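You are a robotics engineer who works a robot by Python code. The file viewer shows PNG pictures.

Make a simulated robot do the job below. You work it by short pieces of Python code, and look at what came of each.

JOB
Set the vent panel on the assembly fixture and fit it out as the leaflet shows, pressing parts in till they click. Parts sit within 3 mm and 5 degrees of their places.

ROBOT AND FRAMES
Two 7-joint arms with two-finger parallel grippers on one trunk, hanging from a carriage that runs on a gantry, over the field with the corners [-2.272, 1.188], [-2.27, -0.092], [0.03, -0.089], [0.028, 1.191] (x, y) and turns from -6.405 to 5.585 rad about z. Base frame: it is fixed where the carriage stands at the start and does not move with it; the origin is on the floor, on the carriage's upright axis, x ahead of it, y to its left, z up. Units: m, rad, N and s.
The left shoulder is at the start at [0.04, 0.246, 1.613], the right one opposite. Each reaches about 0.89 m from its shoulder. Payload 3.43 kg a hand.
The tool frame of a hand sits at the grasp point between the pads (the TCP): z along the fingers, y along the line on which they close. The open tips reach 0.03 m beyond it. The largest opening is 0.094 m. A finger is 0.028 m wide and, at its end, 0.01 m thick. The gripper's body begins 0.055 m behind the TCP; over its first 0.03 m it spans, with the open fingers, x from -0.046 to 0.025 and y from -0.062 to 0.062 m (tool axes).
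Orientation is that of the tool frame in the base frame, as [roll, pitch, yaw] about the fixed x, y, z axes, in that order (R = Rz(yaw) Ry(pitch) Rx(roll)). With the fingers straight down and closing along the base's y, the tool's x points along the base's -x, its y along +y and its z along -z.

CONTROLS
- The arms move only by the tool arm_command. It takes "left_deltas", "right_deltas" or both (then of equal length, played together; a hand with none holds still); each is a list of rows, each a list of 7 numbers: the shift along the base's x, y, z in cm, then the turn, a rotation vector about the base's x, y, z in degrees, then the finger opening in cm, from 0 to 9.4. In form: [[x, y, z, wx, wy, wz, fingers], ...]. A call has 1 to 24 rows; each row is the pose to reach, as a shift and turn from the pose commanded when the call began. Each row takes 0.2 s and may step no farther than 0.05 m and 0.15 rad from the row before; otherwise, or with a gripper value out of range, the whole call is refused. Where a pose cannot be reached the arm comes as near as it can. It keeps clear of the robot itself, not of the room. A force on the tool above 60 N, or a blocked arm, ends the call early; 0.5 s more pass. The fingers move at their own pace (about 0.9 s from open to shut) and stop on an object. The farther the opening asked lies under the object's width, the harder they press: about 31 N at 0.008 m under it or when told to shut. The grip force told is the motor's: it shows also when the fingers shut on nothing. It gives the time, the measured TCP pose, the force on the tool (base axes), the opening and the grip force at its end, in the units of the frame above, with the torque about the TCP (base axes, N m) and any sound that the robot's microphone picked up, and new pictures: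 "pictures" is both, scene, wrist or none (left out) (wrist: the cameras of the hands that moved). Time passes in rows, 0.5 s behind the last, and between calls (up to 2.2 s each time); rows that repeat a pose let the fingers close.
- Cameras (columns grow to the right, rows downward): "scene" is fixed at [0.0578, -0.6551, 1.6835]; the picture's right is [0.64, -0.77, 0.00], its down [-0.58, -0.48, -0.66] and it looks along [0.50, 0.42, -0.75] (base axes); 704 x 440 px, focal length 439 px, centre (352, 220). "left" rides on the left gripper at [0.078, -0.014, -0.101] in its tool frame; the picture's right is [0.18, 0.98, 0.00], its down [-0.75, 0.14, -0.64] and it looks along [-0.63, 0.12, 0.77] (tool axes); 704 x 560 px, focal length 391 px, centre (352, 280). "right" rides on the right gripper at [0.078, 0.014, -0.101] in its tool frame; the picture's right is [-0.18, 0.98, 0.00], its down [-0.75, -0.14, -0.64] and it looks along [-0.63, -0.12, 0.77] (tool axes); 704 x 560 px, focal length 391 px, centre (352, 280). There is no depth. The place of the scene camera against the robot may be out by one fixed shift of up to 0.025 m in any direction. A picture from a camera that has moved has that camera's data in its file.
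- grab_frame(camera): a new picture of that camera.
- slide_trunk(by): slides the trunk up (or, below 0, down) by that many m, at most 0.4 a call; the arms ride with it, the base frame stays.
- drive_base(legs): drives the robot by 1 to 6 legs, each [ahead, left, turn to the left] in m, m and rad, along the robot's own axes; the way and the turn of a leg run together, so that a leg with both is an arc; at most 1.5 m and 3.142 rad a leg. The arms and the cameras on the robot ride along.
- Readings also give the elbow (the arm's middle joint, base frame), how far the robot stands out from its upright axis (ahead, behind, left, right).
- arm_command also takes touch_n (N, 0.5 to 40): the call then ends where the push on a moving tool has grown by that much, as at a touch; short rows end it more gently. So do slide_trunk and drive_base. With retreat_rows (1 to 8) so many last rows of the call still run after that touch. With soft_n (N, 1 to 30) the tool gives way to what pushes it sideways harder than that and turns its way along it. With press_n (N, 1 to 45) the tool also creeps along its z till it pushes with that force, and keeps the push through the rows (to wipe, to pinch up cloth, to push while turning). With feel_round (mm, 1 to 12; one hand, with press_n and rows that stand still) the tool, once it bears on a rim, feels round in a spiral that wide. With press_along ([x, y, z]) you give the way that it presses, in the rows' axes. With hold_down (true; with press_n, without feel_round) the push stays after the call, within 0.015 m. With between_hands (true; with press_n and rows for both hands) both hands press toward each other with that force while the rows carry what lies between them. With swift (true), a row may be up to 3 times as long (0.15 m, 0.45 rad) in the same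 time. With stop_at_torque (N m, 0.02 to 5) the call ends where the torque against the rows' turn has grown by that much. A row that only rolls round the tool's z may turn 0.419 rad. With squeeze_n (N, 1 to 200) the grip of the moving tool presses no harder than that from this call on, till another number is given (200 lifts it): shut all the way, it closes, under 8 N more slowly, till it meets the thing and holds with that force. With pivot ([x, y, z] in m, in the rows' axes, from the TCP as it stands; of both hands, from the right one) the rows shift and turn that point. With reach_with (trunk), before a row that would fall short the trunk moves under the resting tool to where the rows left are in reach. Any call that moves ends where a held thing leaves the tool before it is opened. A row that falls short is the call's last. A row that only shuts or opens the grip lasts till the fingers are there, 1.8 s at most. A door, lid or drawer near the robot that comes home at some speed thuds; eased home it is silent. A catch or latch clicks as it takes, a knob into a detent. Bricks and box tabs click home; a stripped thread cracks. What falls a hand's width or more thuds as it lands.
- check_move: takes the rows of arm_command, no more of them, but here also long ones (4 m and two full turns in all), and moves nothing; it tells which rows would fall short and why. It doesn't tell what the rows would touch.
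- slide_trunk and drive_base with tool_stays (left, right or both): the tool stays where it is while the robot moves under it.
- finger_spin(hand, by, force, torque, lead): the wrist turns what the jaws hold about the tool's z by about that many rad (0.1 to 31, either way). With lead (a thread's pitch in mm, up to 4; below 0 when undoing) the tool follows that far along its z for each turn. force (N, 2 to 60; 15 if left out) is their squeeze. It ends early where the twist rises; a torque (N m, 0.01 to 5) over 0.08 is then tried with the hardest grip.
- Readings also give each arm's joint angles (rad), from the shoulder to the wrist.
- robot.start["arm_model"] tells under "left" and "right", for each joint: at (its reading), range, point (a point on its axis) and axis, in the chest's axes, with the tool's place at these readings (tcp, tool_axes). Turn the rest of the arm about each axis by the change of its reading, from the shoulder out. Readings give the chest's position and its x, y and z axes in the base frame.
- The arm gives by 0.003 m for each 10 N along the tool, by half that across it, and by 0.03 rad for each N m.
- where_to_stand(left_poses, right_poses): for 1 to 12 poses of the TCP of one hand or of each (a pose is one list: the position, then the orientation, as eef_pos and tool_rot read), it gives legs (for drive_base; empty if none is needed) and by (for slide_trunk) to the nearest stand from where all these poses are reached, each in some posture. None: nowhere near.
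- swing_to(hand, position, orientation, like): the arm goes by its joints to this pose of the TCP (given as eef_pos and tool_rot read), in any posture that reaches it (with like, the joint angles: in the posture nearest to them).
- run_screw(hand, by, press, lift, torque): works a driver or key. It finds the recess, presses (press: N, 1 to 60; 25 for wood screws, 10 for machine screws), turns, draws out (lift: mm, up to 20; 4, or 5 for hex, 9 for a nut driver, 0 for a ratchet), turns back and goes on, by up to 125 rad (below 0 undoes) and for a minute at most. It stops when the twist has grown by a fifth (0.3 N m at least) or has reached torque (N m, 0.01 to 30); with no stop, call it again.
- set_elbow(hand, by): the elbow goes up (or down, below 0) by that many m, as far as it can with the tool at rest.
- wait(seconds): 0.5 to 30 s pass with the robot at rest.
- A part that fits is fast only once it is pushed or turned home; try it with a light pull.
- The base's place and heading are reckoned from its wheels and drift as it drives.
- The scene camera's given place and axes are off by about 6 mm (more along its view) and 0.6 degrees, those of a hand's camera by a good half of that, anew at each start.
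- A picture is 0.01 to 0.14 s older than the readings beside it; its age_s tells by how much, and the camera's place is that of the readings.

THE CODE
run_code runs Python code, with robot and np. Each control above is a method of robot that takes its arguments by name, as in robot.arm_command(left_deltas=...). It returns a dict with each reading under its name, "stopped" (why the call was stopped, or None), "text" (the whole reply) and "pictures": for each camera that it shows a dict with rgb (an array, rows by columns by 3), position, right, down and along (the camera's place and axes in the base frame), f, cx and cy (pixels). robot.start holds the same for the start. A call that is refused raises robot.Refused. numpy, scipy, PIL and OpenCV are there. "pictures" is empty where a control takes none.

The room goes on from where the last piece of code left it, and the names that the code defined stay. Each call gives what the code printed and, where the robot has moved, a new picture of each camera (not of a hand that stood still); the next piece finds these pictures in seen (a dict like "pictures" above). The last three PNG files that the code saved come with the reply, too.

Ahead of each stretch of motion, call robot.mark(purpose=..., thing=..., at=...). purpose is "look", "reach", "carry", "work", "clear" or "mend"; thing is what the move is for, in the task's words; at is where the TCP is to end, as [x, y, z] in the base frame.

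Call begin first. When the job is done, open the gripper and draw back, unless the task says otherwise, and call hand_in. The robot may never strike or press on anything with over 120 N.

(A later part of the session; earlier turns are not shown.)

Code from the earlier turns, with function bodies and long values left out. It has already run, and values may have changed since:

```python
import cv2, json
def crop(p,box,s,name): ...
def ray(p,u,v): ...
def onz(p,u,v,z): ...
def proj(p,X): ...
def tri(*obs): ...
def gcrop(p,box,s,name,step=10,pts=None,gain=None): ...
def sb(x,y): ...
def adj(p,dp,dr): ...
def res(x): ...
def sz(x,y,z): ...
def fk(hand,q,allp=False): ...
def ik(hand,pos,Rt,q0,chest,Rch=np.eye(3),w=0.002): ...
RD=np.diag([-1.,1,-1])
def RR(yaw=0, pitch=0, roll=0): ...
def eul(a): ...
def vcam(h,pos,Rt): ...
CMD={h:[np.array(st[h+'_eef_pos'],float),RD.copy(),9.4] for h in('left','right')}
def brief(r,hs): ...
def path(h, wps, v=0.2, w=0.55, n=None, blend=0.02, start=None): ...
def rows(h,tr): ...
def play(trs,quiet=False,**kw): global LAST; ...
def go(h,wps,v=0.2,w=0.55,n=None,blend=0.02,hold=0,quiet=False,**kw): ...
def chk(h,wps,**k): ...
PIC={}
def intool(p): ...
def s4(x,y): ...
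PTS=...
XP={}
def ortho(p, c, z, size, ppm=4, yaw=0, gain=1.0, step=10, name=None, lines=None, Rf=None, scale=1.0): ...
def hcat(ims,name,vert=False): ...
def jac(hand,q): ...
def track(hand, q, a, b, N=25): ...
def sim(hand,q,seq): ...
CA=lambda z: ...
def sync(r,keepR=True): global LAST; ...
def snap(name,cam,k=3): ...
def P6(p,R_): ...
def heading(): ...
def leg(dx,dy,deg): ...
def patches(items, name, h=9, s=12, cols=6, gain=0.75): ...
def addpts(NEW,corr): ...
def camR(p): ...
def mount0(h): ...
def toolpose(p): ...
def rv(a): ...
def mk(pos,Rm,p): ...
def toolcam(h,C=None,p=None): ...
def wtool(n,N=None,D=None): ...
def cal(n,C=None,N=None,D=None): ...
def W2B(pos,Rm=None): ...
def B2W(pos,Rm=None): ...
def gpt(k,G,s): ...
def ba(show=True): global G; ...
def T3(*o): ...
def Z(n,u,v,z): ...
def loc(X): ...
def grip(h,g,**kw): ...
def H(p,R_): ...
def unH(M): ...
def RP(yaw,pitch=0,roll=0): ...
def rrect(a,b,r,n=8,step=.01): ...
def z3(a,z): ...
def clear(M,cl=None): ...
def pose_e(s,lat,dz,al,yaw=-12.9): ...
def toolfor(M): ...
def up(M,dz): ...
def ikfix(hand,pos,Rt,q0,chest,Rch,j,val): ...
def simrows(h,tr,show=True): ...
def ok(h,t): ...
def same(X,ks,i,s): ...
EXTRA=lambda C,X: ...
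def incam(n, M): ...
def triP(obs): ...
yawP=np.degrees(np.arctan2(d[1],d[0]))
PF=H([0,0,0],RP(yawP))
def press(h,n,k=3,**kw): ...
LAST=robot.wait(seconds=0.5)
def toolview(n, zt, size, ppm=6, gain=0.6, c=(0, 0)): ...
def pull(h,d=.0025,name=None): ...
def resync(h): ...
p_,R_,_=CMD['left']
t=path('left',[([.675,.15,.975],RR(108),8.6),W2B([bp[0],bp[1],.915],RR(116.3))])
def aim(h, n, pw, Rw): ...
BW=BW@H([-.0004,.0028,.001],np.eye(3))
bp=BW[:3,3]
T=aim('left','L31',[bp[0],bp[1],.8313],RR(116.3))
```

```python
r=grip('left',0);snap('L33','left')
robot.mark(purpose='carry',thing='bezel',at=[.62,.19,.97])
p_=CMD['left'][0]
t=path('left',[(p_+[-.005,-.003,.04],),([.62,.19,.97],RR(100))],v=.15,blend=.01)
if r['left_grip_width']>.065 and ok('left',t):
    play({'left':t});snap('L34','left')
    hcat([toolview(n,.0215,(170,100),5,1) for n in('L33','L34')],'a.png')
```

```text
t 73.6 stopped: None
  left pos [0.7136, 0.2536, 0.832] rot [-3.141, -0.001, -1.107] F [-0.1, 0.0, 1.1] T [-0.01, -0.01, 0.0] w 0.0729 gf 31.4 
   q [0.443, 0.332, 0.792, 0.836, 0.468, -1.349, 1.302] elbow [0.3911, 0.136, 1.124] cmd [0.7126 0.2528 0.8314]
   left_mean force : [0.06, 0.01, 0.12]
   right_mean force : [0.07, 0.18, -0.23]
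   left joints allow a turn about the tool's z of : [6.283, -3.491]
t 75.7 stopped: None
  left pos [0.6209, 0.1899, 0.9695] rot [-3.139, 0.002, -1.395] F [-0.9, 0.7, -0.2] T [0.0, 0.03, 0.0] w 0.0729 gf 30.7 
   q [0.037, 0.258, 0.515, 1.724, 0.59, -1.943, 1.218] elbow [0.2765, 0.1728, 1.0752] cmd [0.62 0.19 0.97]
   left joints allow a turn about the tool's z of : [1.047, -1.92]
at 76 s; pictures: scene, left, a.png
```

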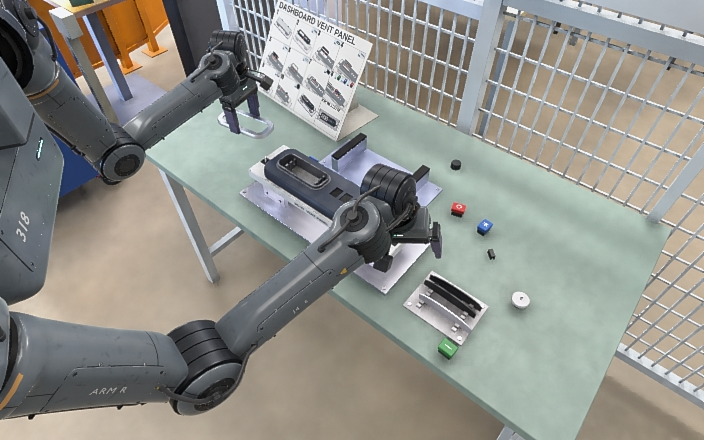

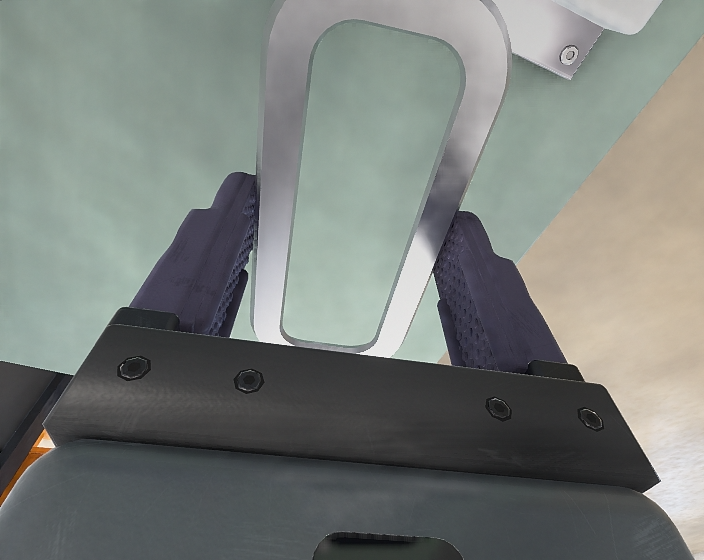

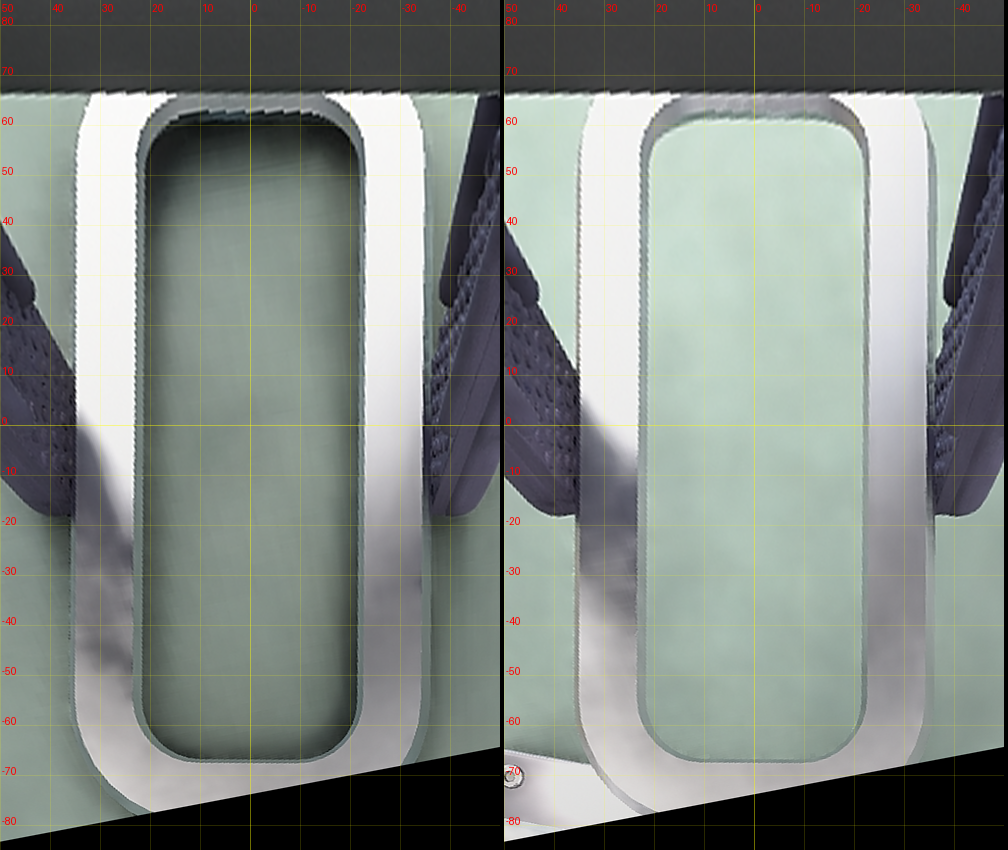

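```python
c=LAST['chest position']
for h in CMD:sim(h,LAST[h+'_joint angles'],[(CMD[h][0],CMD[h][1],c,t) for t in(-32.4,-20,-10,0,8,14)])
hcat([ortho(n,(.574,-.5),.828,(160,190),3.6,0,.8) for n in('R1','S2')],'a.png')
gcrop(PIC['R1'],(160,0,420,160),5,'b.png',20,gain=.7)
```

```text
[0.62 0.19 0.97] 1.3988 -20 [ 0.22  0.23  0.23  1.58  0.53 -1.9   1.3 ] err 0.000 elbow(chest) [ 0.143  0.33  -0.313]
[0.62 0.19 0.97] 1.3988 -10 [ 0.38  0.16  0.05  1.43  0.48 -1.85  1.35] err 0.000 elbow(chest) [ 0.193  0.301 -0.299]
[0.62 0.19 0.97] 1.3988 0 [ 0.53  0.04 -0.1   1.23  0.44 -1.78  1.38] err 0.000 elbow(chest) [ 0.238  0.258 -0.276]
[0.62 0.19 0.97] 1.3988 8 [ 0.65 -0.07 -0.17  1.04  0.39 -1.7   1.4 ] err 0.000 elbow(chest) [ 0.268  0.217 -0.251]
[0.62 0.19 0.97] 1.3988 14 [ 0.74 -0.17 -0.21  0.86  0.35 -1.62  1.41] err 0.000 elbow(chest) [ 0.288  0.183 -0.224]
[ 0.51  -0.414  1.018] 1.3988 -20 [ 0.31 -0.04 -0.14  1.66 -0.28 -1.65 -0.44] err 0.000 elbow(chest) [ 0.174 -0.229 -0.312]
[ 0.51  -0.414  1.018] 1.3988 -10 [ 0.19  0.    0.04  1.82 -0.27 -1.69 -0.48] err 0.000 elbow(chest) [ 0.136 -0.248 -0.327]
[ 0.51  -0.414  1.018] 1.3988 0 [ 0.08 -0.    0.25  1.96 -0.25 -1.71 -0.54] err 0.000 elbow(chest) [ 0.096 -0.253 -0.335]
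[ 0.51  -0.414  1.018] 1.3988 8 [ 0.   -0.04  0.44  2.06 -0.23 -1.72 -0.61] err 0.000 elbow(chest) [ 0.068 -0.246 -0.339]
[ 0.51  -0.414  1.018] 1.3988 14 [-0.04 -0.09  0.59  2.13 -0.2  -1.72 -0.69] err 0.000 elbow(chest) [ 0.053 -0.234 -0.34 ]
at 76 s; pictures: a.png, b.png
```

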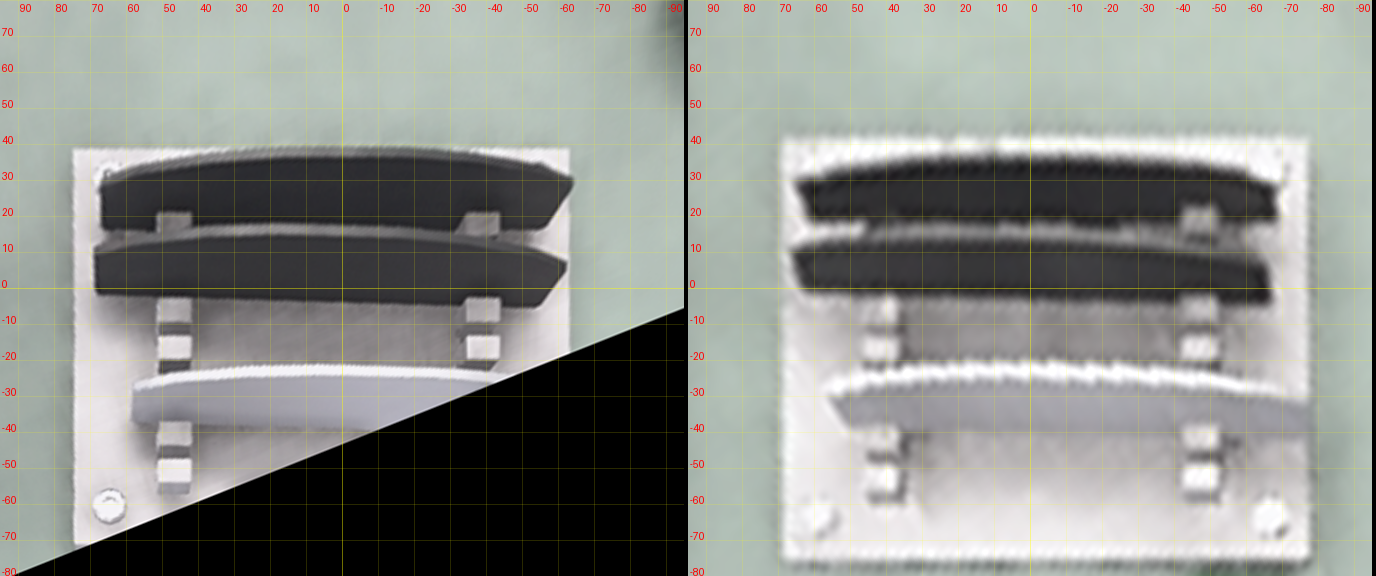

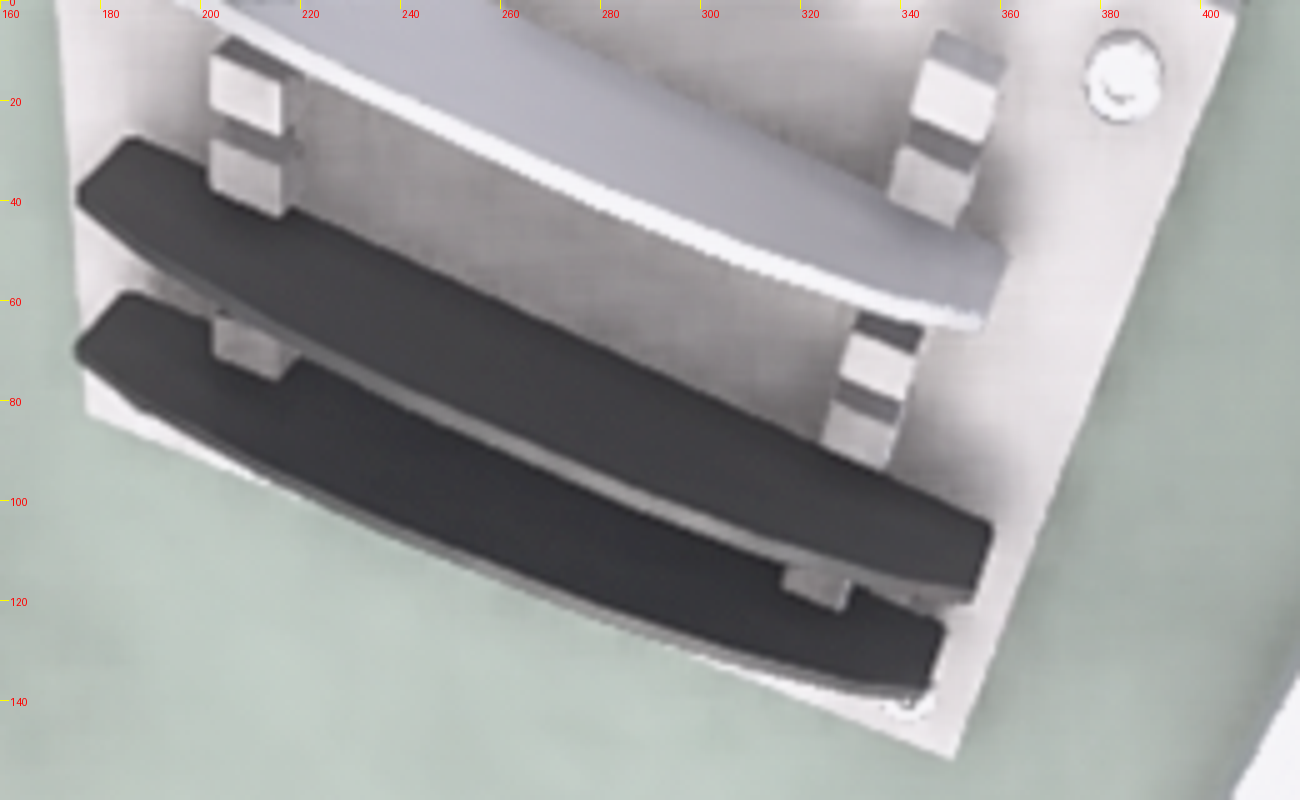

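```python
robot.mark(purpose='reach',thing='silver slat',at=[.55,-.507,.852])
r=robot.drive_base(legs=[[0,0,float(np.radians(44))]],tool_stays='both');sync(r,False);STANCE=5
snap('R8','right');snap('L35','left')
```

```text
t 82.4 stopped: None
  left pos [0.621, 0.1895, 0.9703] rot [3.14, 0.001, -1.4] F [1.0, -0.6, -0.1] T [0.0, -0.02, 0.04] w 0.0729 gf 30.9 
   q [0.714, -0.131, -0.195, 0.922, 0.396, -1.651, 1.379] elbow [0.2652, 0.1724, 1.1616] cmd [0.621  0.1895 0.9703]
  right pos [0.5094, -0.4151, 1.0166] rot [-2.896, 0.226, -2.595] F [0.4, 0.3, 0.5] T [0.0, 0.0, 0.01] w 0.0941 gf 0.0 
   q [-0.024, -0.065, 0.522, 2.101, -0.213, -1.719, -0.648] elbow [0.1294, -0.3012, 1.0574] cmd [ 0.5094 -0.4151  1.0166]
chest [0.027, -0.0761, 1.3988] [0.0272, -0.0764, 0.2]
at 82 s; pictures: scene
```

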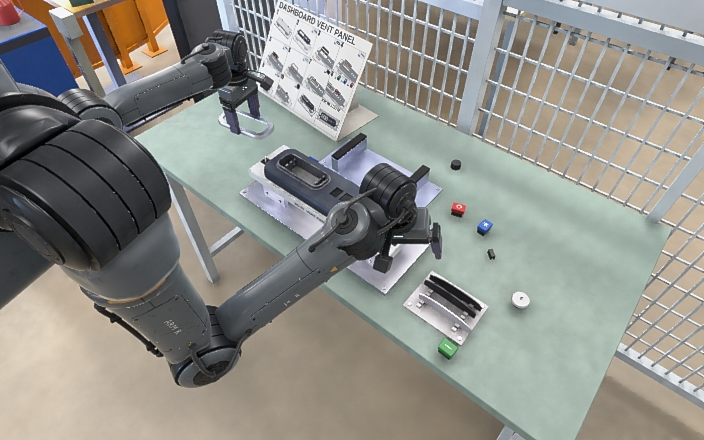

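```python
robot.mark(purpose='reach',thing='silver slat',at=[.55,-.507,.852])
t=path('right',[([.55,-.507,.895],RR(90),2.6)])
if ok('right',t): play({'right':t});snap('R9','right')
def plane_patch(n,X,hw,mm):
    g=np.arange(-hw,hw+1)*mm;P=X+np.stack([-g[:,None]+0*g[None],-g[None]+0*g[:,None],0*g[None]+0*g[:,None]],-1)
    uv=(proj(cal(n),P)-.5).astype(np.float32);a=cv2.cvtColor(PIC[n]['rgb'],cv2.COLOR_RGB2GRAY).astype(np.float32)
    return cv2.remap(a,uv[...,0],uv[...,1],cv2.INTER_CUBIC)
def transfer(X,ref,n,r=.007,s=.005,mm=.0002,uvref=None):
    if uvref is not None:X=onz(cal(ref),*uvref,X[2])
    a=plane_patch(ref,X,int(r/mm),mm);b=plane_patch(n,X,int(r/mm)+int(s/mm),mm)
    m=cv2.matchTemplate(b,a,cv2.TM_CCOEFF_NORMED);i,j=np.unravel_index(m.argmax(),m.shape);k=int(s/mm)
    d=np.array([-(i-k)*mm,-(j-k)*mm,0]);return proj(cal(n),X+d),m.max(),d
def auto(n,ref,keys,thr=.7,**kw):
    for k in keys:
        o=[a for a in PTS[k] if a[0]==ref]
        if not o:continue
        uv=proj(cal(n),XP[k])
        if not(6<uv[0]<698 and 6<uv[1]<370):continue
        uv,sc,d=transfer(XP[k],ref,n,uvref=o[0][1:],**kw);print(n,k,uv.round(1),round(float(sc),2),(d*1000).round(1))
        if sc>thr:PTS[k]=[a for a in PTS[k] if a[0]!=n]+[(n,*uv)]
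ks=['fb1','fb2','sb1','red','blue','sr2','baseFR','rb4']
for n in('R6','R7','R8','R9'):auto(n,'R1',ks)
hcat([ortho(n,(.574,-.5),.828,(190,130),5,90,.8) for n in('R9','R8')],'a.png')
```

```text
t 85.2 stopped: None
  right pos [0.5505, -0.508, 0.8946] rot [-3.139, 0.003, -1.569] F [-0.1, -0.1, -0.5] T [0.0, 0.02, -0.01] w 0.026 gf 0.1 
   q [0.251, 0.15, 0.749, 1.375, -0.595, -1.677, -1.539] elbow [0.2316, -0.359, 1.0826] cmd [ 0.55  -0.507  0.895]
   right joints allow a turn about the tool's z of : [6.109, -2.269]
R6 fb1 [482.1  18.4] 0.82 [-0.8 -0.8  0. ]
R6 fb2 [392.8 181.7] 0.88 [-0.8 -0.8  0. ]
R6 red [345.3 261.9] 0.99 [-0.6 -1.   0. ]
R6 blue [287.7 236.8] 0.96 [-0.2 -0.8  0. ]
R6 sr2 [361.8 114.4] 0.99 [-0.8 -0.8  0. ]
R6 baseFR [380.6 183.3] 0.97 [-1.  -1.2  0. ]
R6 rb4 [395.3 284.9] 0.82 [-0.6 -1.   0. ]
R7 fb1 [483.2  48.1] 0.93 [-1.  -0.2  0. ]
R7 fb2 [387.4 212. ] 0.91 [-1.  0.  0.]
R7 sb1 [386.6   8.8] 0.59 [-1.2 -0.2  0. ]
R7 red [338.5 290.3] 0.97 [-0.4  0.   0. ]
R7 blue [277.2 264.8] 0.95 [-0.6  0.   0. ]
R7 sr2 [352.7 143.8] 0.98 [-1.  -0.4  0. ]
R7 baseFR [374.6 213.3] 0.98 [-1.  -0.2  0. ]
R7 rb4 [391.8 311.3] 0.79 [-0.2  0.4  0. ]
R8 fb1 [483.3  51.5] 0.9 [-0.6  0.   0. ]
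R8 fb2 [388.1 214.4] 0.96 [-0.4 -0.2  0. ]
R8 sb1 [386.8  13.9] 0.57 [-0.4  0.2  0. ]
R8 red [339.8 292.2] 0.98 [-0.2 -0.2  0. ]
R8 blue [278.5 267.3] 0.97 [ 0.  -0.2  0. ]
R8 sr2 [353.4 146.8] 0.99 [-0.6 -0.4  0. ]
R8 baseFR [375.4 215.6] 0.98 [-0.6 -0.4  0. ]
R8 rb4 [393.  312.8] 0.8 [-0.2 -0.2  0. ]
R9 fb1 [445.4 344. ] 0.2 [-4.2  4.   0. ]
R9 fb2 [223.3 370.5] 0.13 [-4.2  4.4  0. ]
R9 sb1 [426.7 270.8] 0.26 [-0.4  5.   0. ]
R9 sr2 [272.3 303. ] 0.06 [-5.  5.  0.]
R9 baseFR [200.7 360.3] 0.95 [-0.8  2.4  0. ]
at 85 s; pictures: scene, right, a.png
```

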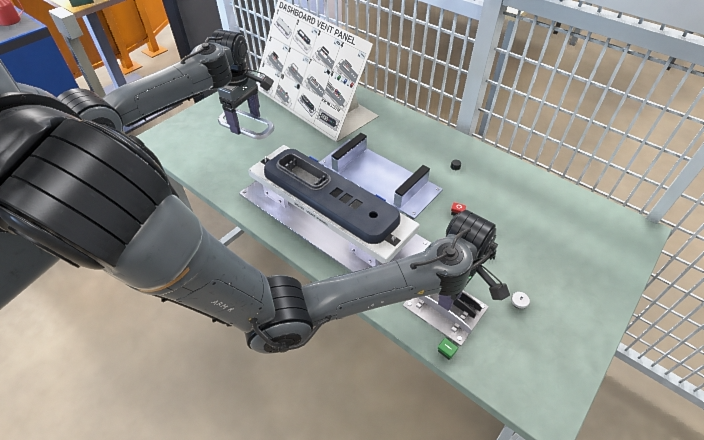

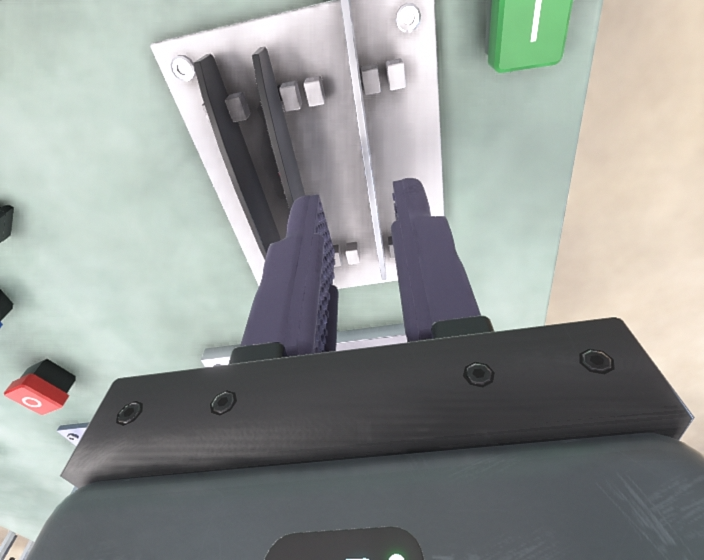

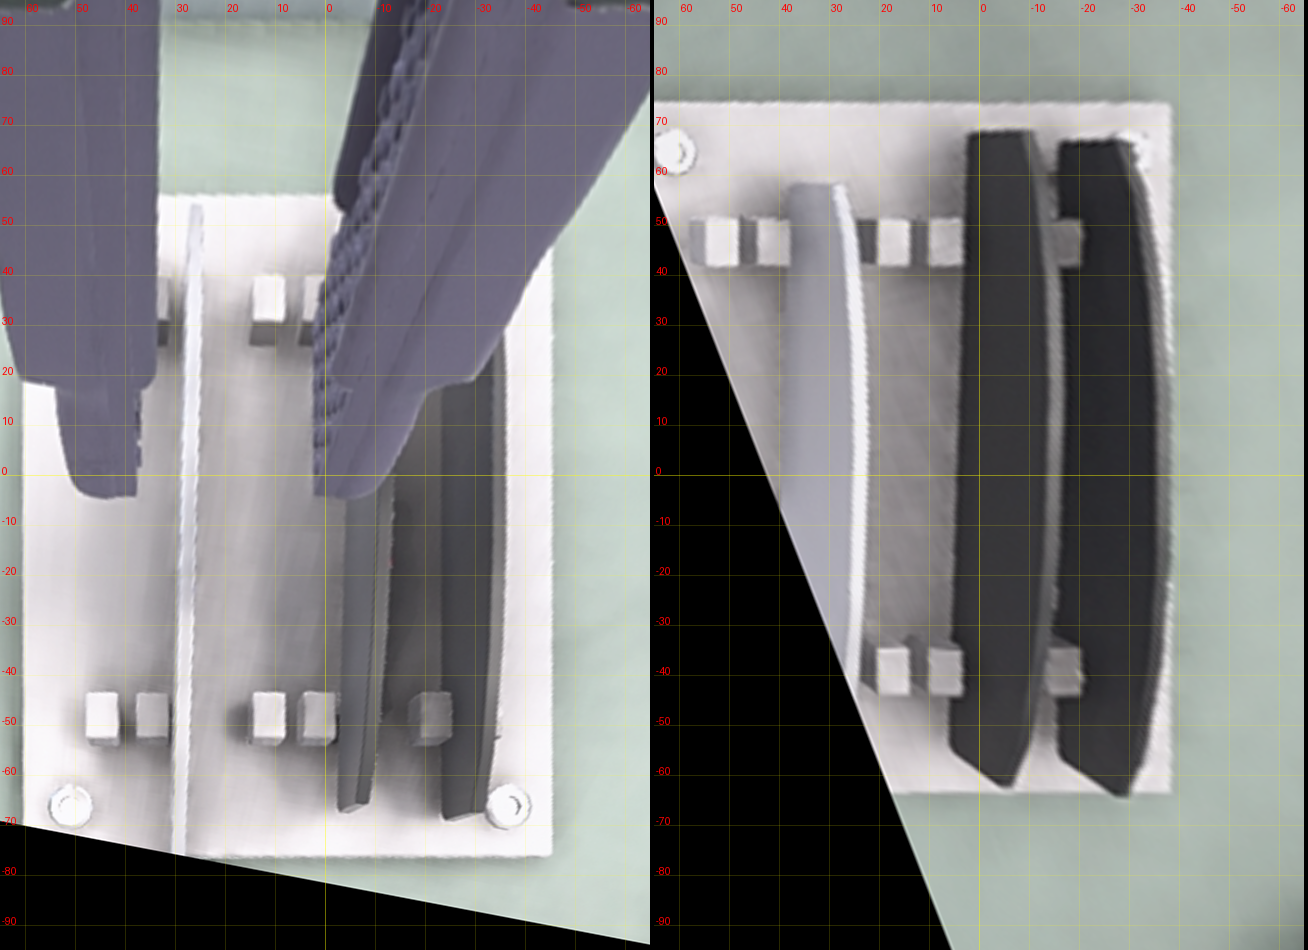

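```python
def o2p(n,F,x,y,z=0):return (n,*proj(cal(n),(F@[x/1000,y/1000,z,1])[:3]))
SF=H([.574,-.5,.828],RP(90))
NEW={'sr3':[o2p('R9',SF,-76.3,-45.5),o2p('R8',SF,-63.5,-38.2),('S2',489,306.5)],
'bk1':[o2p('R9',SF,-48,11.2),o2p('R8',SF,-39.3,17.2),o2p('R1',SF,-38.8,16.7)],'bk2':[o2p('R9',SF,35.6,11.3),o2p('R8',SF,46.6,17.2),o2p('R1',SF,46.8,16.7)],
'sb4':[o2p('R9',SF,-66.3,51),('S2',459.5,338.5)],'red':[('R9',31.5,402.5)],
'sE':[o2p('R9',SF,54.3,25.8),o2p('R8',SF,58.3,28.2)],'k1a':[o2p('R9',SF,-66,-7.5),o2p('R8',SF,-62.5,-6)],'k1b':[o2p('R9',SF,-67.3,-2.6),o2p('R8',SF,-55.3,6.2)],'k2a':[o2p('R9',SF,-67.8,-32),o2p('R8',SF,-64.3,-29)],'k2b':[o2p('R9',SF,-69,-23.5),o2p('R8',SF,-56.7,-15.6)]}
it=[(k,*o) for k,v in NEW.items() for o in v];patches(it,'a.png',gain=1)
```

```text
at 85 s; pictures: a.png
```

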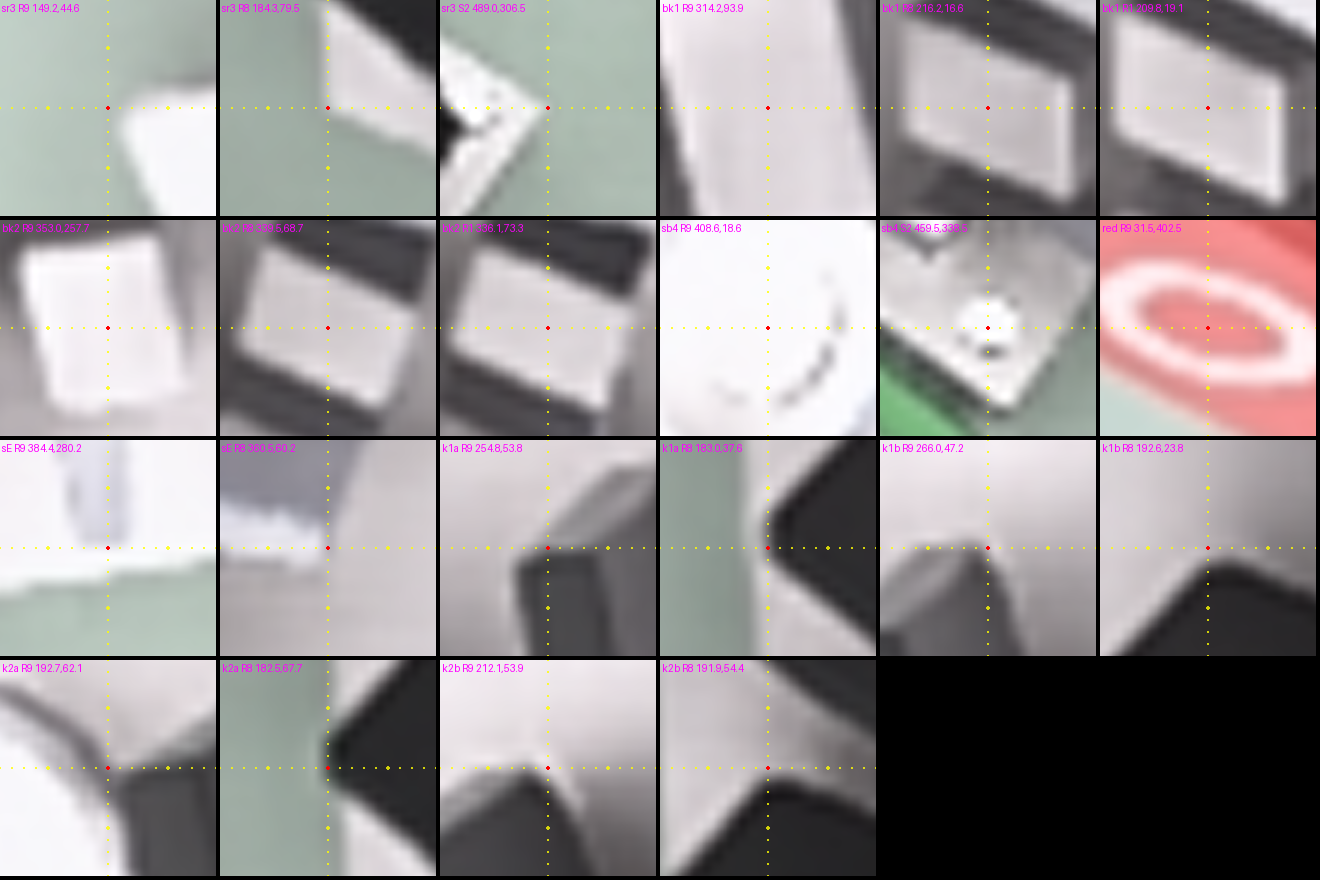

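```python
addpts(NEW,[(.8,-.8),(-.2,0),(-.2,.3),(0,0),(0,.2),(-.7,.3),(-.4,-.3),(0,0),(-.5,0),(-.3,.3),(0,.4),(.3,-.4),(-.4,0),(-.4,0),(.6,1),(0,-.5),(-.2,-.6),(.8,.6),(4.2,0),(0,-.6),(-1,0),(0,.7)])
PTS['baseFR']=[o for o in PTS['baseFR'] if o[0]!='R9']
for k in('hole','tc1','tc2'):PTS.pop(k,None)
EX0=EXTRA
EXTRA=lambda C,X:EX0(C,X)+same(X,['sr2','sr3'],2,.0002)+same(X,['bk1','bk2'],2,.0002)+same(X,['sb1','sb4'],2,.0003)
ba(list(NEW)+['sr2','sb1','blue','pinRt'])
for k in('sE','k1a','k1b','k2a','k2b'):print(k,(np.linalg.inv(SF)@np.r_[XP[k],1])[:3]*1000)
def side(n,c,yaw,size,ppm=6,gain=.8): # view of the vertical plane through c along yaw; picture up = z, left = +along
    Rz=RP(yaw);Rf=np.stack([[0,0,1],Rz[:,0],Rz[:,1]],1);return ortho(n,c[:2],c[2],size,ppm,0,gain,10,Rf=Rf)
hcat([side(n,[.5465,-.506,.81],88.4,(50,160)) for n in('R8','R0','S2')]+[side('R8',[.582,-.495,.81],88,(50,160))],'a.png',True)
```

```text
{'scene': array([-0.003 , -0.0007, -0.011 , -0.0057,  0.0045, -0.0038]), 'left': array([ 0.002 ,  0.0015, -0.0027,  0.0036,  0.0068, -0.0019]), 'right': array([ 0.0009, -0.0034, -0.0006,  0.0037,  0.0044,  0.0049])} 
sd [0.0004 0.0002 0.0006 0.0009 0.0013 0.0011 0.0004 0.0002 0.0006 0.0007 0.0011 0.001 ] cost 84.03774991303442 n 232 
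G [ 0.0254  0.0386  0.0212 -0.0647  0.0463 -0.0746  0.0246  0.0137  0.0299  0.0007] 
SD {0: array([0., 0., 0.]), 4: array([ 0.0004, -0.0004, -0.0007]), 5: array([ 0.0001, -0.0013,  0.0005])}
red [ 0.8283 -0.3759  0.8291] [0.0008 0.0007 0.0008] L0[-0.3, 1.2] R1[-0.0, 0.1] L6[0.0, -0.1] S2[0.1, 0.3] R6[0.2, 0.1] R7[0.1, -0.1] R8[-0.0, 0.0] R9[0.1, -0.2]
sr2 [ 0.6313 -0.4247  0.8043] [0.0009 0.0006 0.0011] R0[0.3, -0.0] R1[-0.3, -0.2] S2[-0.3, -0.2] R6[-0.2, -0.0] R7[0.0, 0.1] R8[0.1, -0.0]
pinRt [ 0.5846 -0.3373  0.9105] [0.0024 0.0014 0.0024] R1[0.1, -0.0] S2[0.5, 0.0]
sb1 [ 0.523  -0.4354  0.806 ] [0.0009 0.0006 0.0015] R1[0.1, 0.0] R0[0.0, -0.2] S2[0.5, -0.1]
blue [ 0.8163 -0.4585  0.8308] [0.003  0.0007 0.0021] R1[-0.0, 0.2] S2[0.2, 0.3] R6[0.1, -0.0] R7[0.0, 0.1] R8[-0.0, -0.1]
sr3 [ 0.6308 -0.575   0.8043] [0.0009 0.0007 0.0011] R9[-0.1, 0.0] R8[0.0, -0.2] S2[0.1, -0.2]
bk1 [ 0.5654 -0.5449  0.8138] [0.0008 0.0007 0.0008] R9[-0.1, 0.0] R8[-0.0, 0.0] R1[0.1, -0.3]
bk2 [ 0.5653 -0.4545  0.8138] [0.0007 0.0006 0.0008] R9[-0.0, 0.1] R8[-0.2, 0.1] R1[0.0, -0.2]
sb4 [ 0.5216 -0.5637  0.806 ] [0.0008 0.0007 0.0016] R9[0.0, -0.1] S2[-0.2, -0.6]
sE [ 0.5489 -0.4421  0.8231] [0.0007 0.0006 0.0009] R9[0.2, -0.2] R8[0.0, 0.2]
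k1a [ 0.5833 -0.5651  0.8227] [0.0008 0.0007 0.001 ] R9[-0.1, 0.1] R8[-0.1, -0.3]
k1b [ 0.5822 -0.5649  0.8053] [0.0008 0.0007 0.0011] R9[0.0, -0.0] R8[0.0, 0.0]
k2a [ 0.6071 -0.5669  0.8224] [0.0009 0.0007 0.0011] R9[0.0, -0.0] R8[0.0, 0.0]
k2b [ 0.6061 -0.5668  0.8058] [0.0009 0.0007 0.0011] R9[0.1, -0.1] R8[0.0, 0.2]
sE [57.8912 25.0568 -4.9322]
k1a [-65.0571  -9.3215  -5.3407]
k1b [-64.9444  -8.2101 -22.7452]
k2a [-66.9403 -33.0567  -5.6164]
k2b [-66.7701 -32.0567 -22.2162]
at 85 s; pictures: a.png
```

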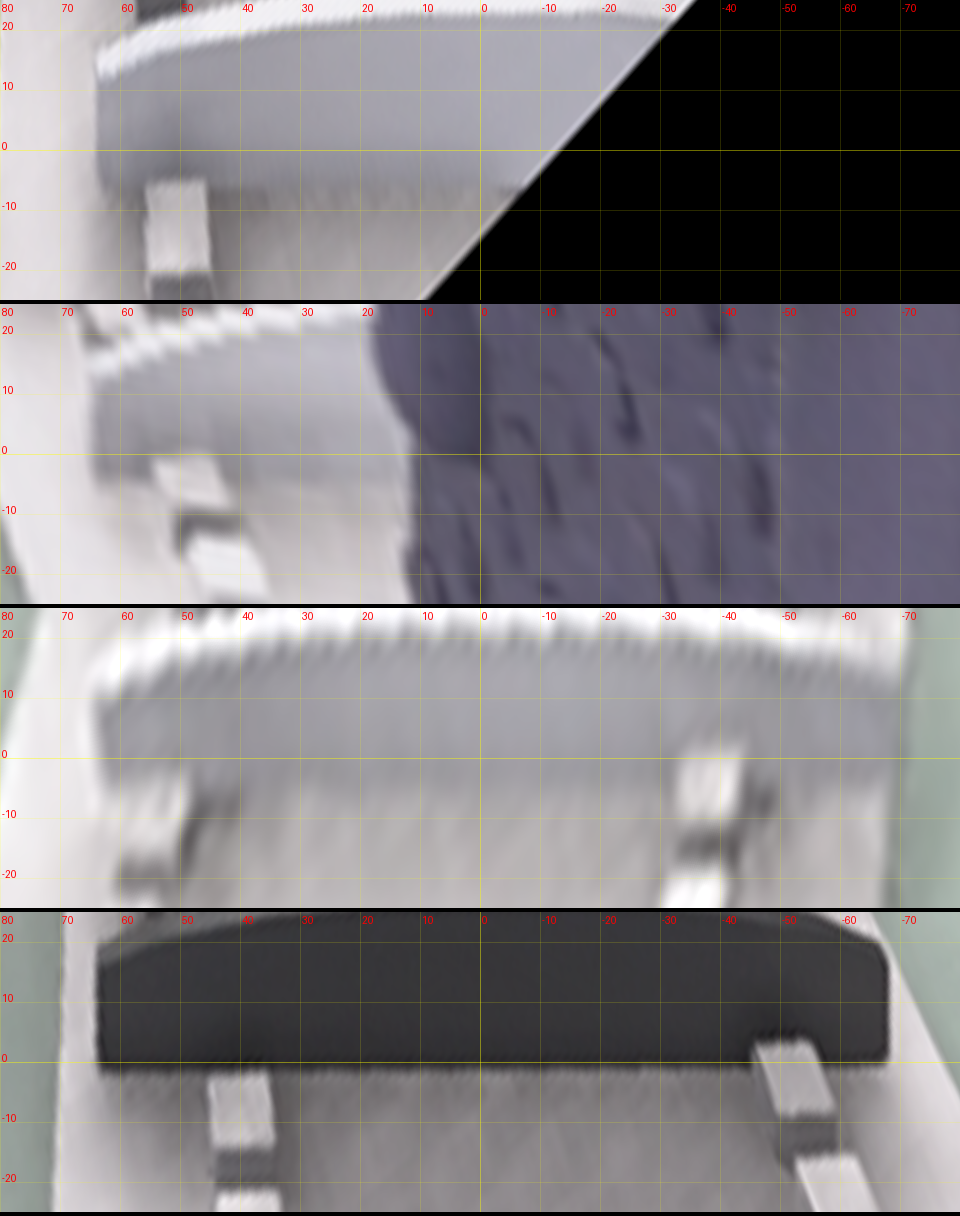

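```python
T=aim('right','R9',[.5467,-.509,.852],RR(88.1))
robot.mark(purpose='reach',thing='silver slat',at=T[0].tolist())
r=go('right',[(T[0]+[0,0,.018],T[1],2.0),(T[0],T[1],1.8)],v=.08,blend=.004);snap('R10','right');print(wtool('R10'))
print(toolcam('right')['position'])
hcat([toolview('R10',z,(160,60),7,1) for z in(.029,.02)],'a.png')
```

```text
t 86.7 stopped: None
  right pos [0.5457, -0.5089, 0.8512] rot [3.136, 0.0, -1.602] F [0.1, 0.1, 0.3] T [0.0, -0.02, -0.05] w 0.0169 gf 0.1 
   q [0.213, 0.195, 0.679, 1.262, -0.552, -1.552, -1.491] elbow [0.2237, -0.3772, 1.0857] cmd [ 0.5457 -0.5071  0.8523]
   right joints allow a turn about the tool's z of : [6.283, -2.967]
(array([ 0.5466, -0.5095,  0.8516]), array([[-0.0316, -0.9995, -0.004 ],
       [-0.9995,  0.0316,  0.0001],
       [ 0.0001,  0.004 , -1.    ]]))
[ 0.0785  0.0111 -0.1025]
at 87 s; pictures: scene, right, a.png
```

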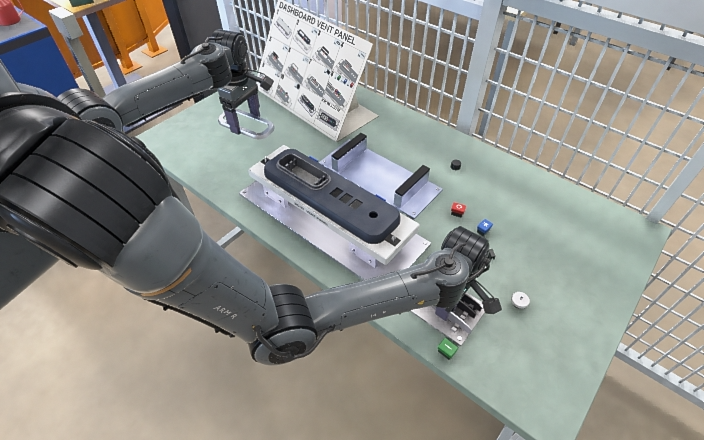

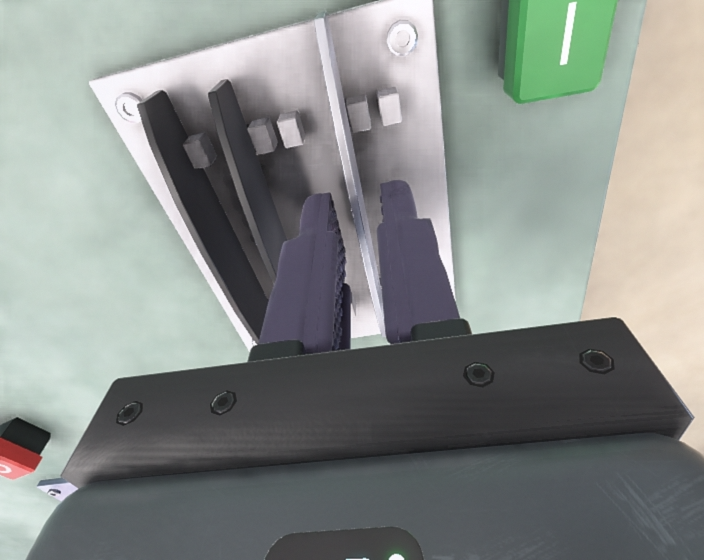

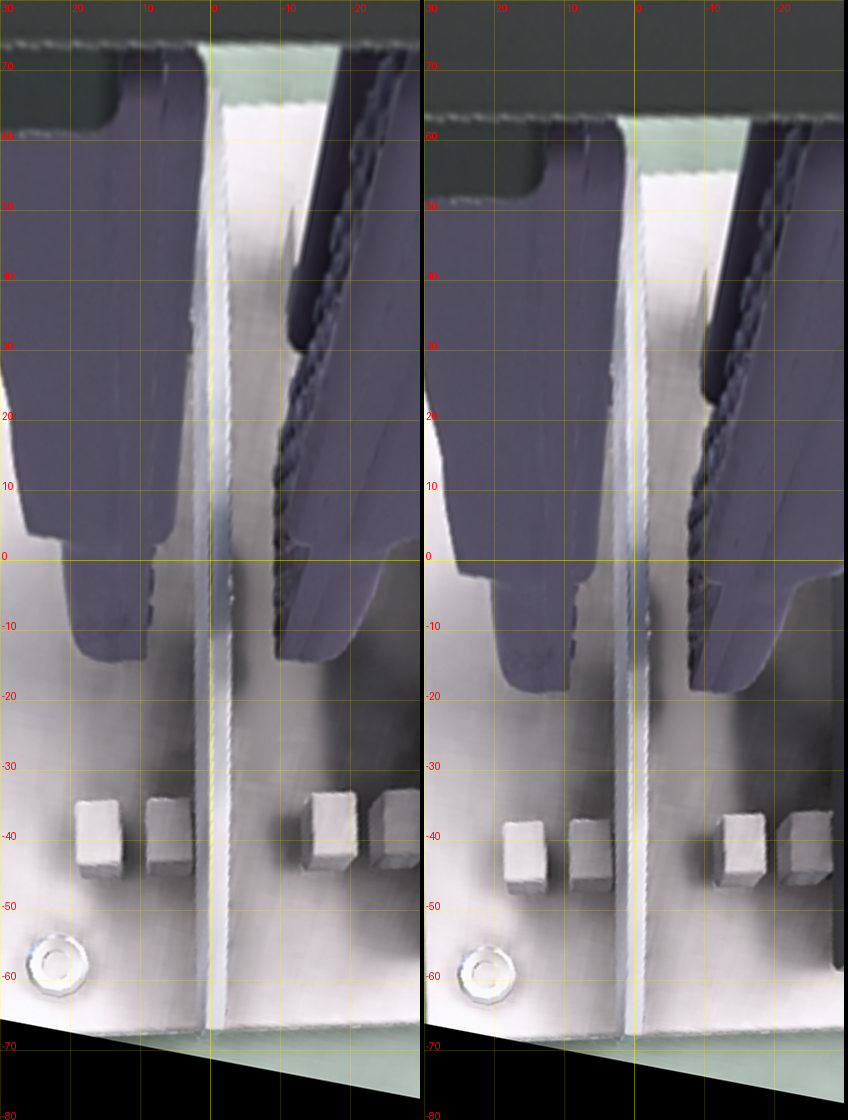

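```python
def settle(h,d_tool,g):
    p_,R_,_=CMD[h];p_=p_+R_@RD@np.array(d_tool)/1000
    return play({h:[(p_,R_,CMD[h][2]),(p_,R_,g)]})
r=settle('right',[0,-.5,0],0);snap('R11','right')
HF=H([.5997,-.0451,.9182],RP(yawP))   # housing frame at the combs' tops
robot.mark(purpose='carry',thing='silver slat',at=W2B([.5997,-.0451,.953]).tolist())
def carry_slat(dy):
    p_=CMD['right'][0];e=W2B((HF@[0,dy,0,1])[:3]*[1,1,0]+[0,0,.981],RR(yawP))
    t=path('right',[(p_+[0,0,.03],),([p_[0]+.01,p_[1]+.02,.965],),([e[0][0],-.36,.992],e[1]),(e[0]+[0,-.04,.011],),e],v=.2,blend=.012)
    if ok('right',t):return play({'right':t})
carry_slat(0);snap('R12','right');print(np.linalg.inv(HF)@H(*wtool('R12')))
hcat([toolview(n,.029,(160,30),7,1) for n in('R11','R12')]+[ortho(incam('R12',HF),(0,0),0,(160,110),7,0,.7)],'a.png')
```

```text
t 87.6 stopped: None
  right pos [0.5456, -0.5088, 0.8512] rot [3.136, 0.0, -1.602] F [0.4, -0.6, 0.1] T [-0.01, 0.0, -0.04] w 0.0018 gf 30.9 
   q [0.213, 0.194, 0.679, 1.262, -0.552, -1.552, -1.491] elbow [0.2237, -0.3772, 1.0857] cmd [ 0.5462 -0.5071  0.8523]
   right joints allow a turn about the tool's z of : [6.283, -2.967]
t 91.2 stopped: None
  right pos [0.6, -0.0439, 0.9811] rot [3.141, 0.001, -1.574] F [-0.3, 0.9, 0.2] T [-0.05, 0.02, -0.01] w 0.0017 gf 30.5 
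   q [0.51, -0.182, -0.14, 1.258, -0.386, -1.805, -0.782] elbow [0.2873, -0.2097, 1.1224] cmd [ 0.5996 -0.0441  0.981 ]
   right joints allow a turn about the tool's z of : [0.349, -2.967]
[[-1.      0.0013  0.0026 -0.0001]
 [ 0.0013  1.     -0.0008 -0.0005]
 [-0.0026 -0.0008 -1.      0.0633]
 [ 0.      0.      0.      1.    ]]
at 91 s; pictures: scene, right, a.png
```

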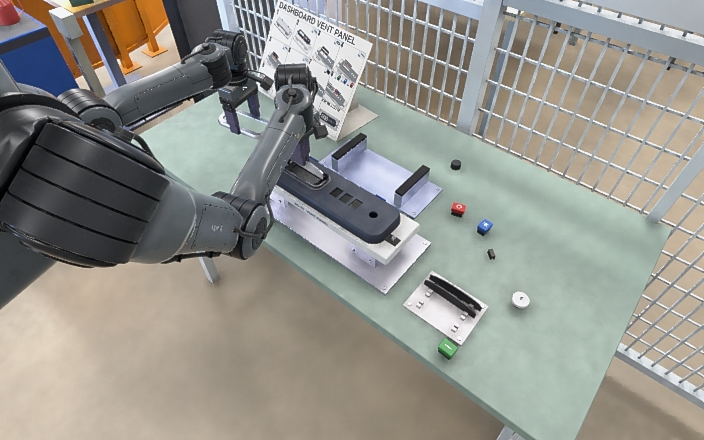

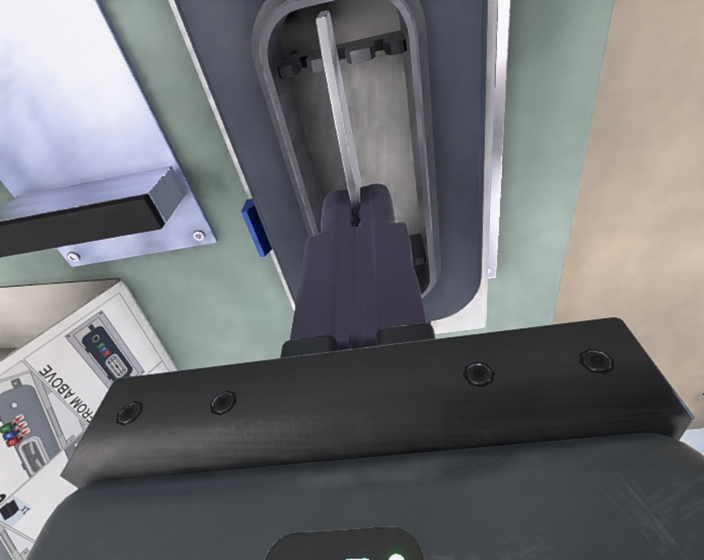

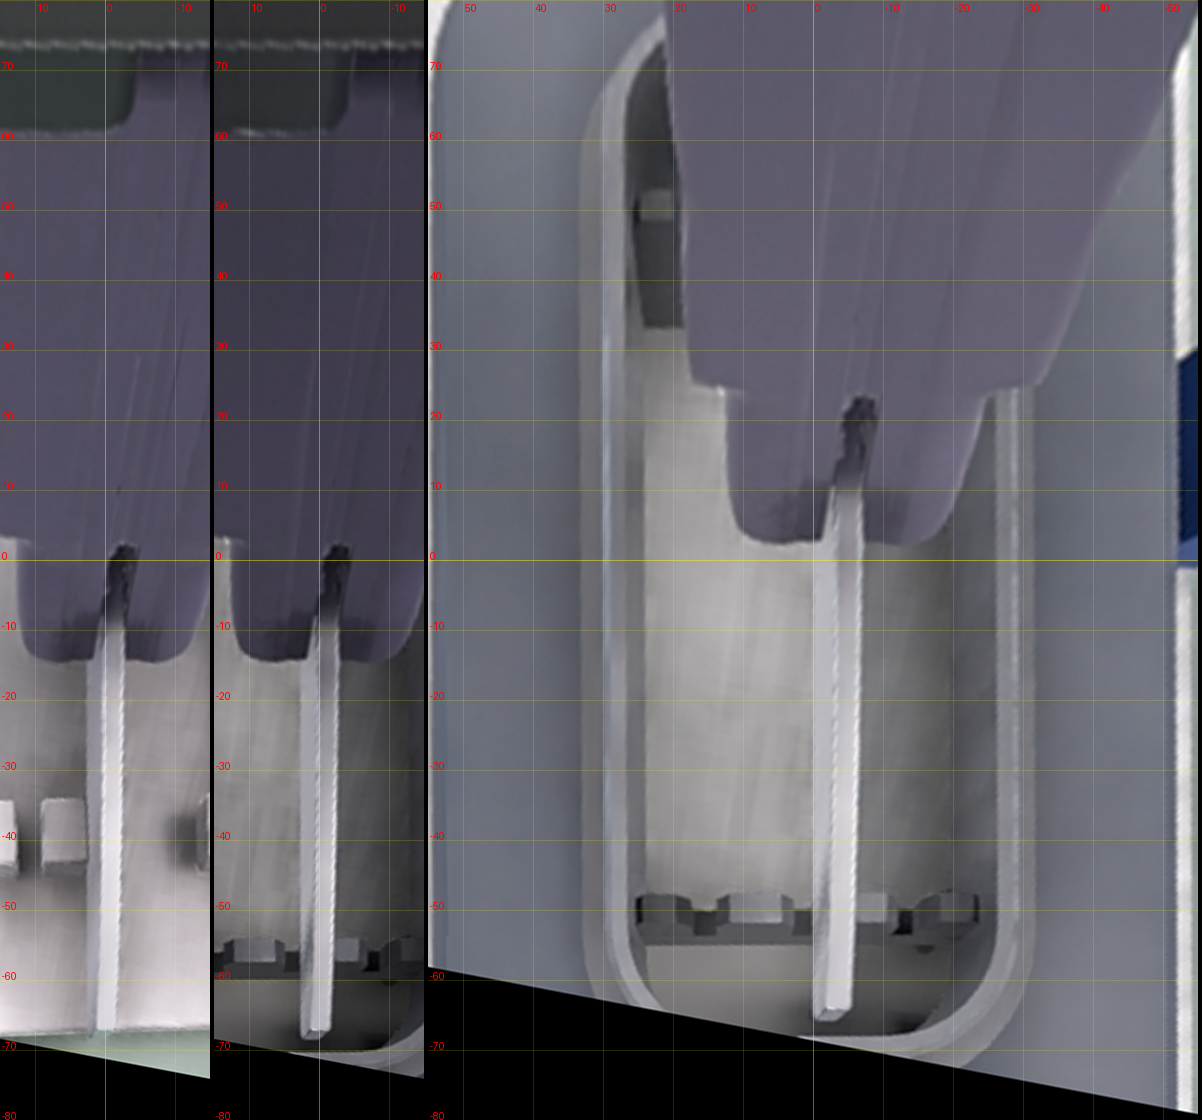

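```python
HF=HF@H([.0004,.0009,0],RP(.1))
def hf(x,y,z):return np.r_[(HF@[x/1000,y/1000,0,1])[:2],z]
T=aim('right','R12',hf(-.1,.1,.952),HF[:3,:3]@RD)
robot.mark(purpose='work',thing='silver slat',at=T[0].tolist())
r=go('right',[(T[0]+[0,0,.022],T[1]),T],v=.025,blend=0,touch_n=5)
snap('R13','right');print(np.linalg.inv(HF)@H(*wtool('R13')))
if r['right_eef_pos'][2]<.958:
    r=press('right',20,4);snap('R14','right')
    hcat([toolview(n,.029,(160,30),7,1) for n in('R12','R14')]+[ortho(incam('R14',HF),(0,0),0,(160,110),7,0,.7)],'a.png')
```

```text
t 93.3 stopped: None
  right pos [0.5997, -0.0457, 0.9535] rot [3.141, 0.0, -1.568] F [-1.6, 0.8, 2.9] T [0.07, 0.04, 0.02] w 0.0017 gf 30.4 
   q [0.499, -0.161, -0.166, 1.199, -0.384, -1.73, -0.773] elbow [0.2819, -0.2145, 1.1187] cmd [ 0.5981 -0.0438  0.9515]
   right joints allow a turn about the tool's z of : [5.411, -3.142]
[[-1.     -0.0028  0.0007 -0.0016]
 [-0.0028  1.     -0.0022 -0.0011]
 [-0.0007 -0.0022 -1.      0.0351]
 [ 0.      0.      0.      1.    ]]
t 94.3 stopped: None
  right pos [0.6001, -0.0444, 0.9522] rot [3.139, 0.0, -1.568] F [-5.1, -3.0, 20.9] T [-0.05, 0.22, 0.0] w 0.0018 gf 30.8 
   q [0.501, -0.161, -0.166, 1.194, -0.384, -1.728, -0.771] elbow [0.2863, -0.2138, 1.1207] cmd [ 0.6001 -0.0444  0.9522]
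   left_mean force : [-0.05, -0.11, -0.53]
   right_mean force : [-5.09, -2.63, 16.83]
   right joints allow a turn about the tool's z of : [4.189, -3.316]
at 94 s; pictures: scene, right, a.png
```

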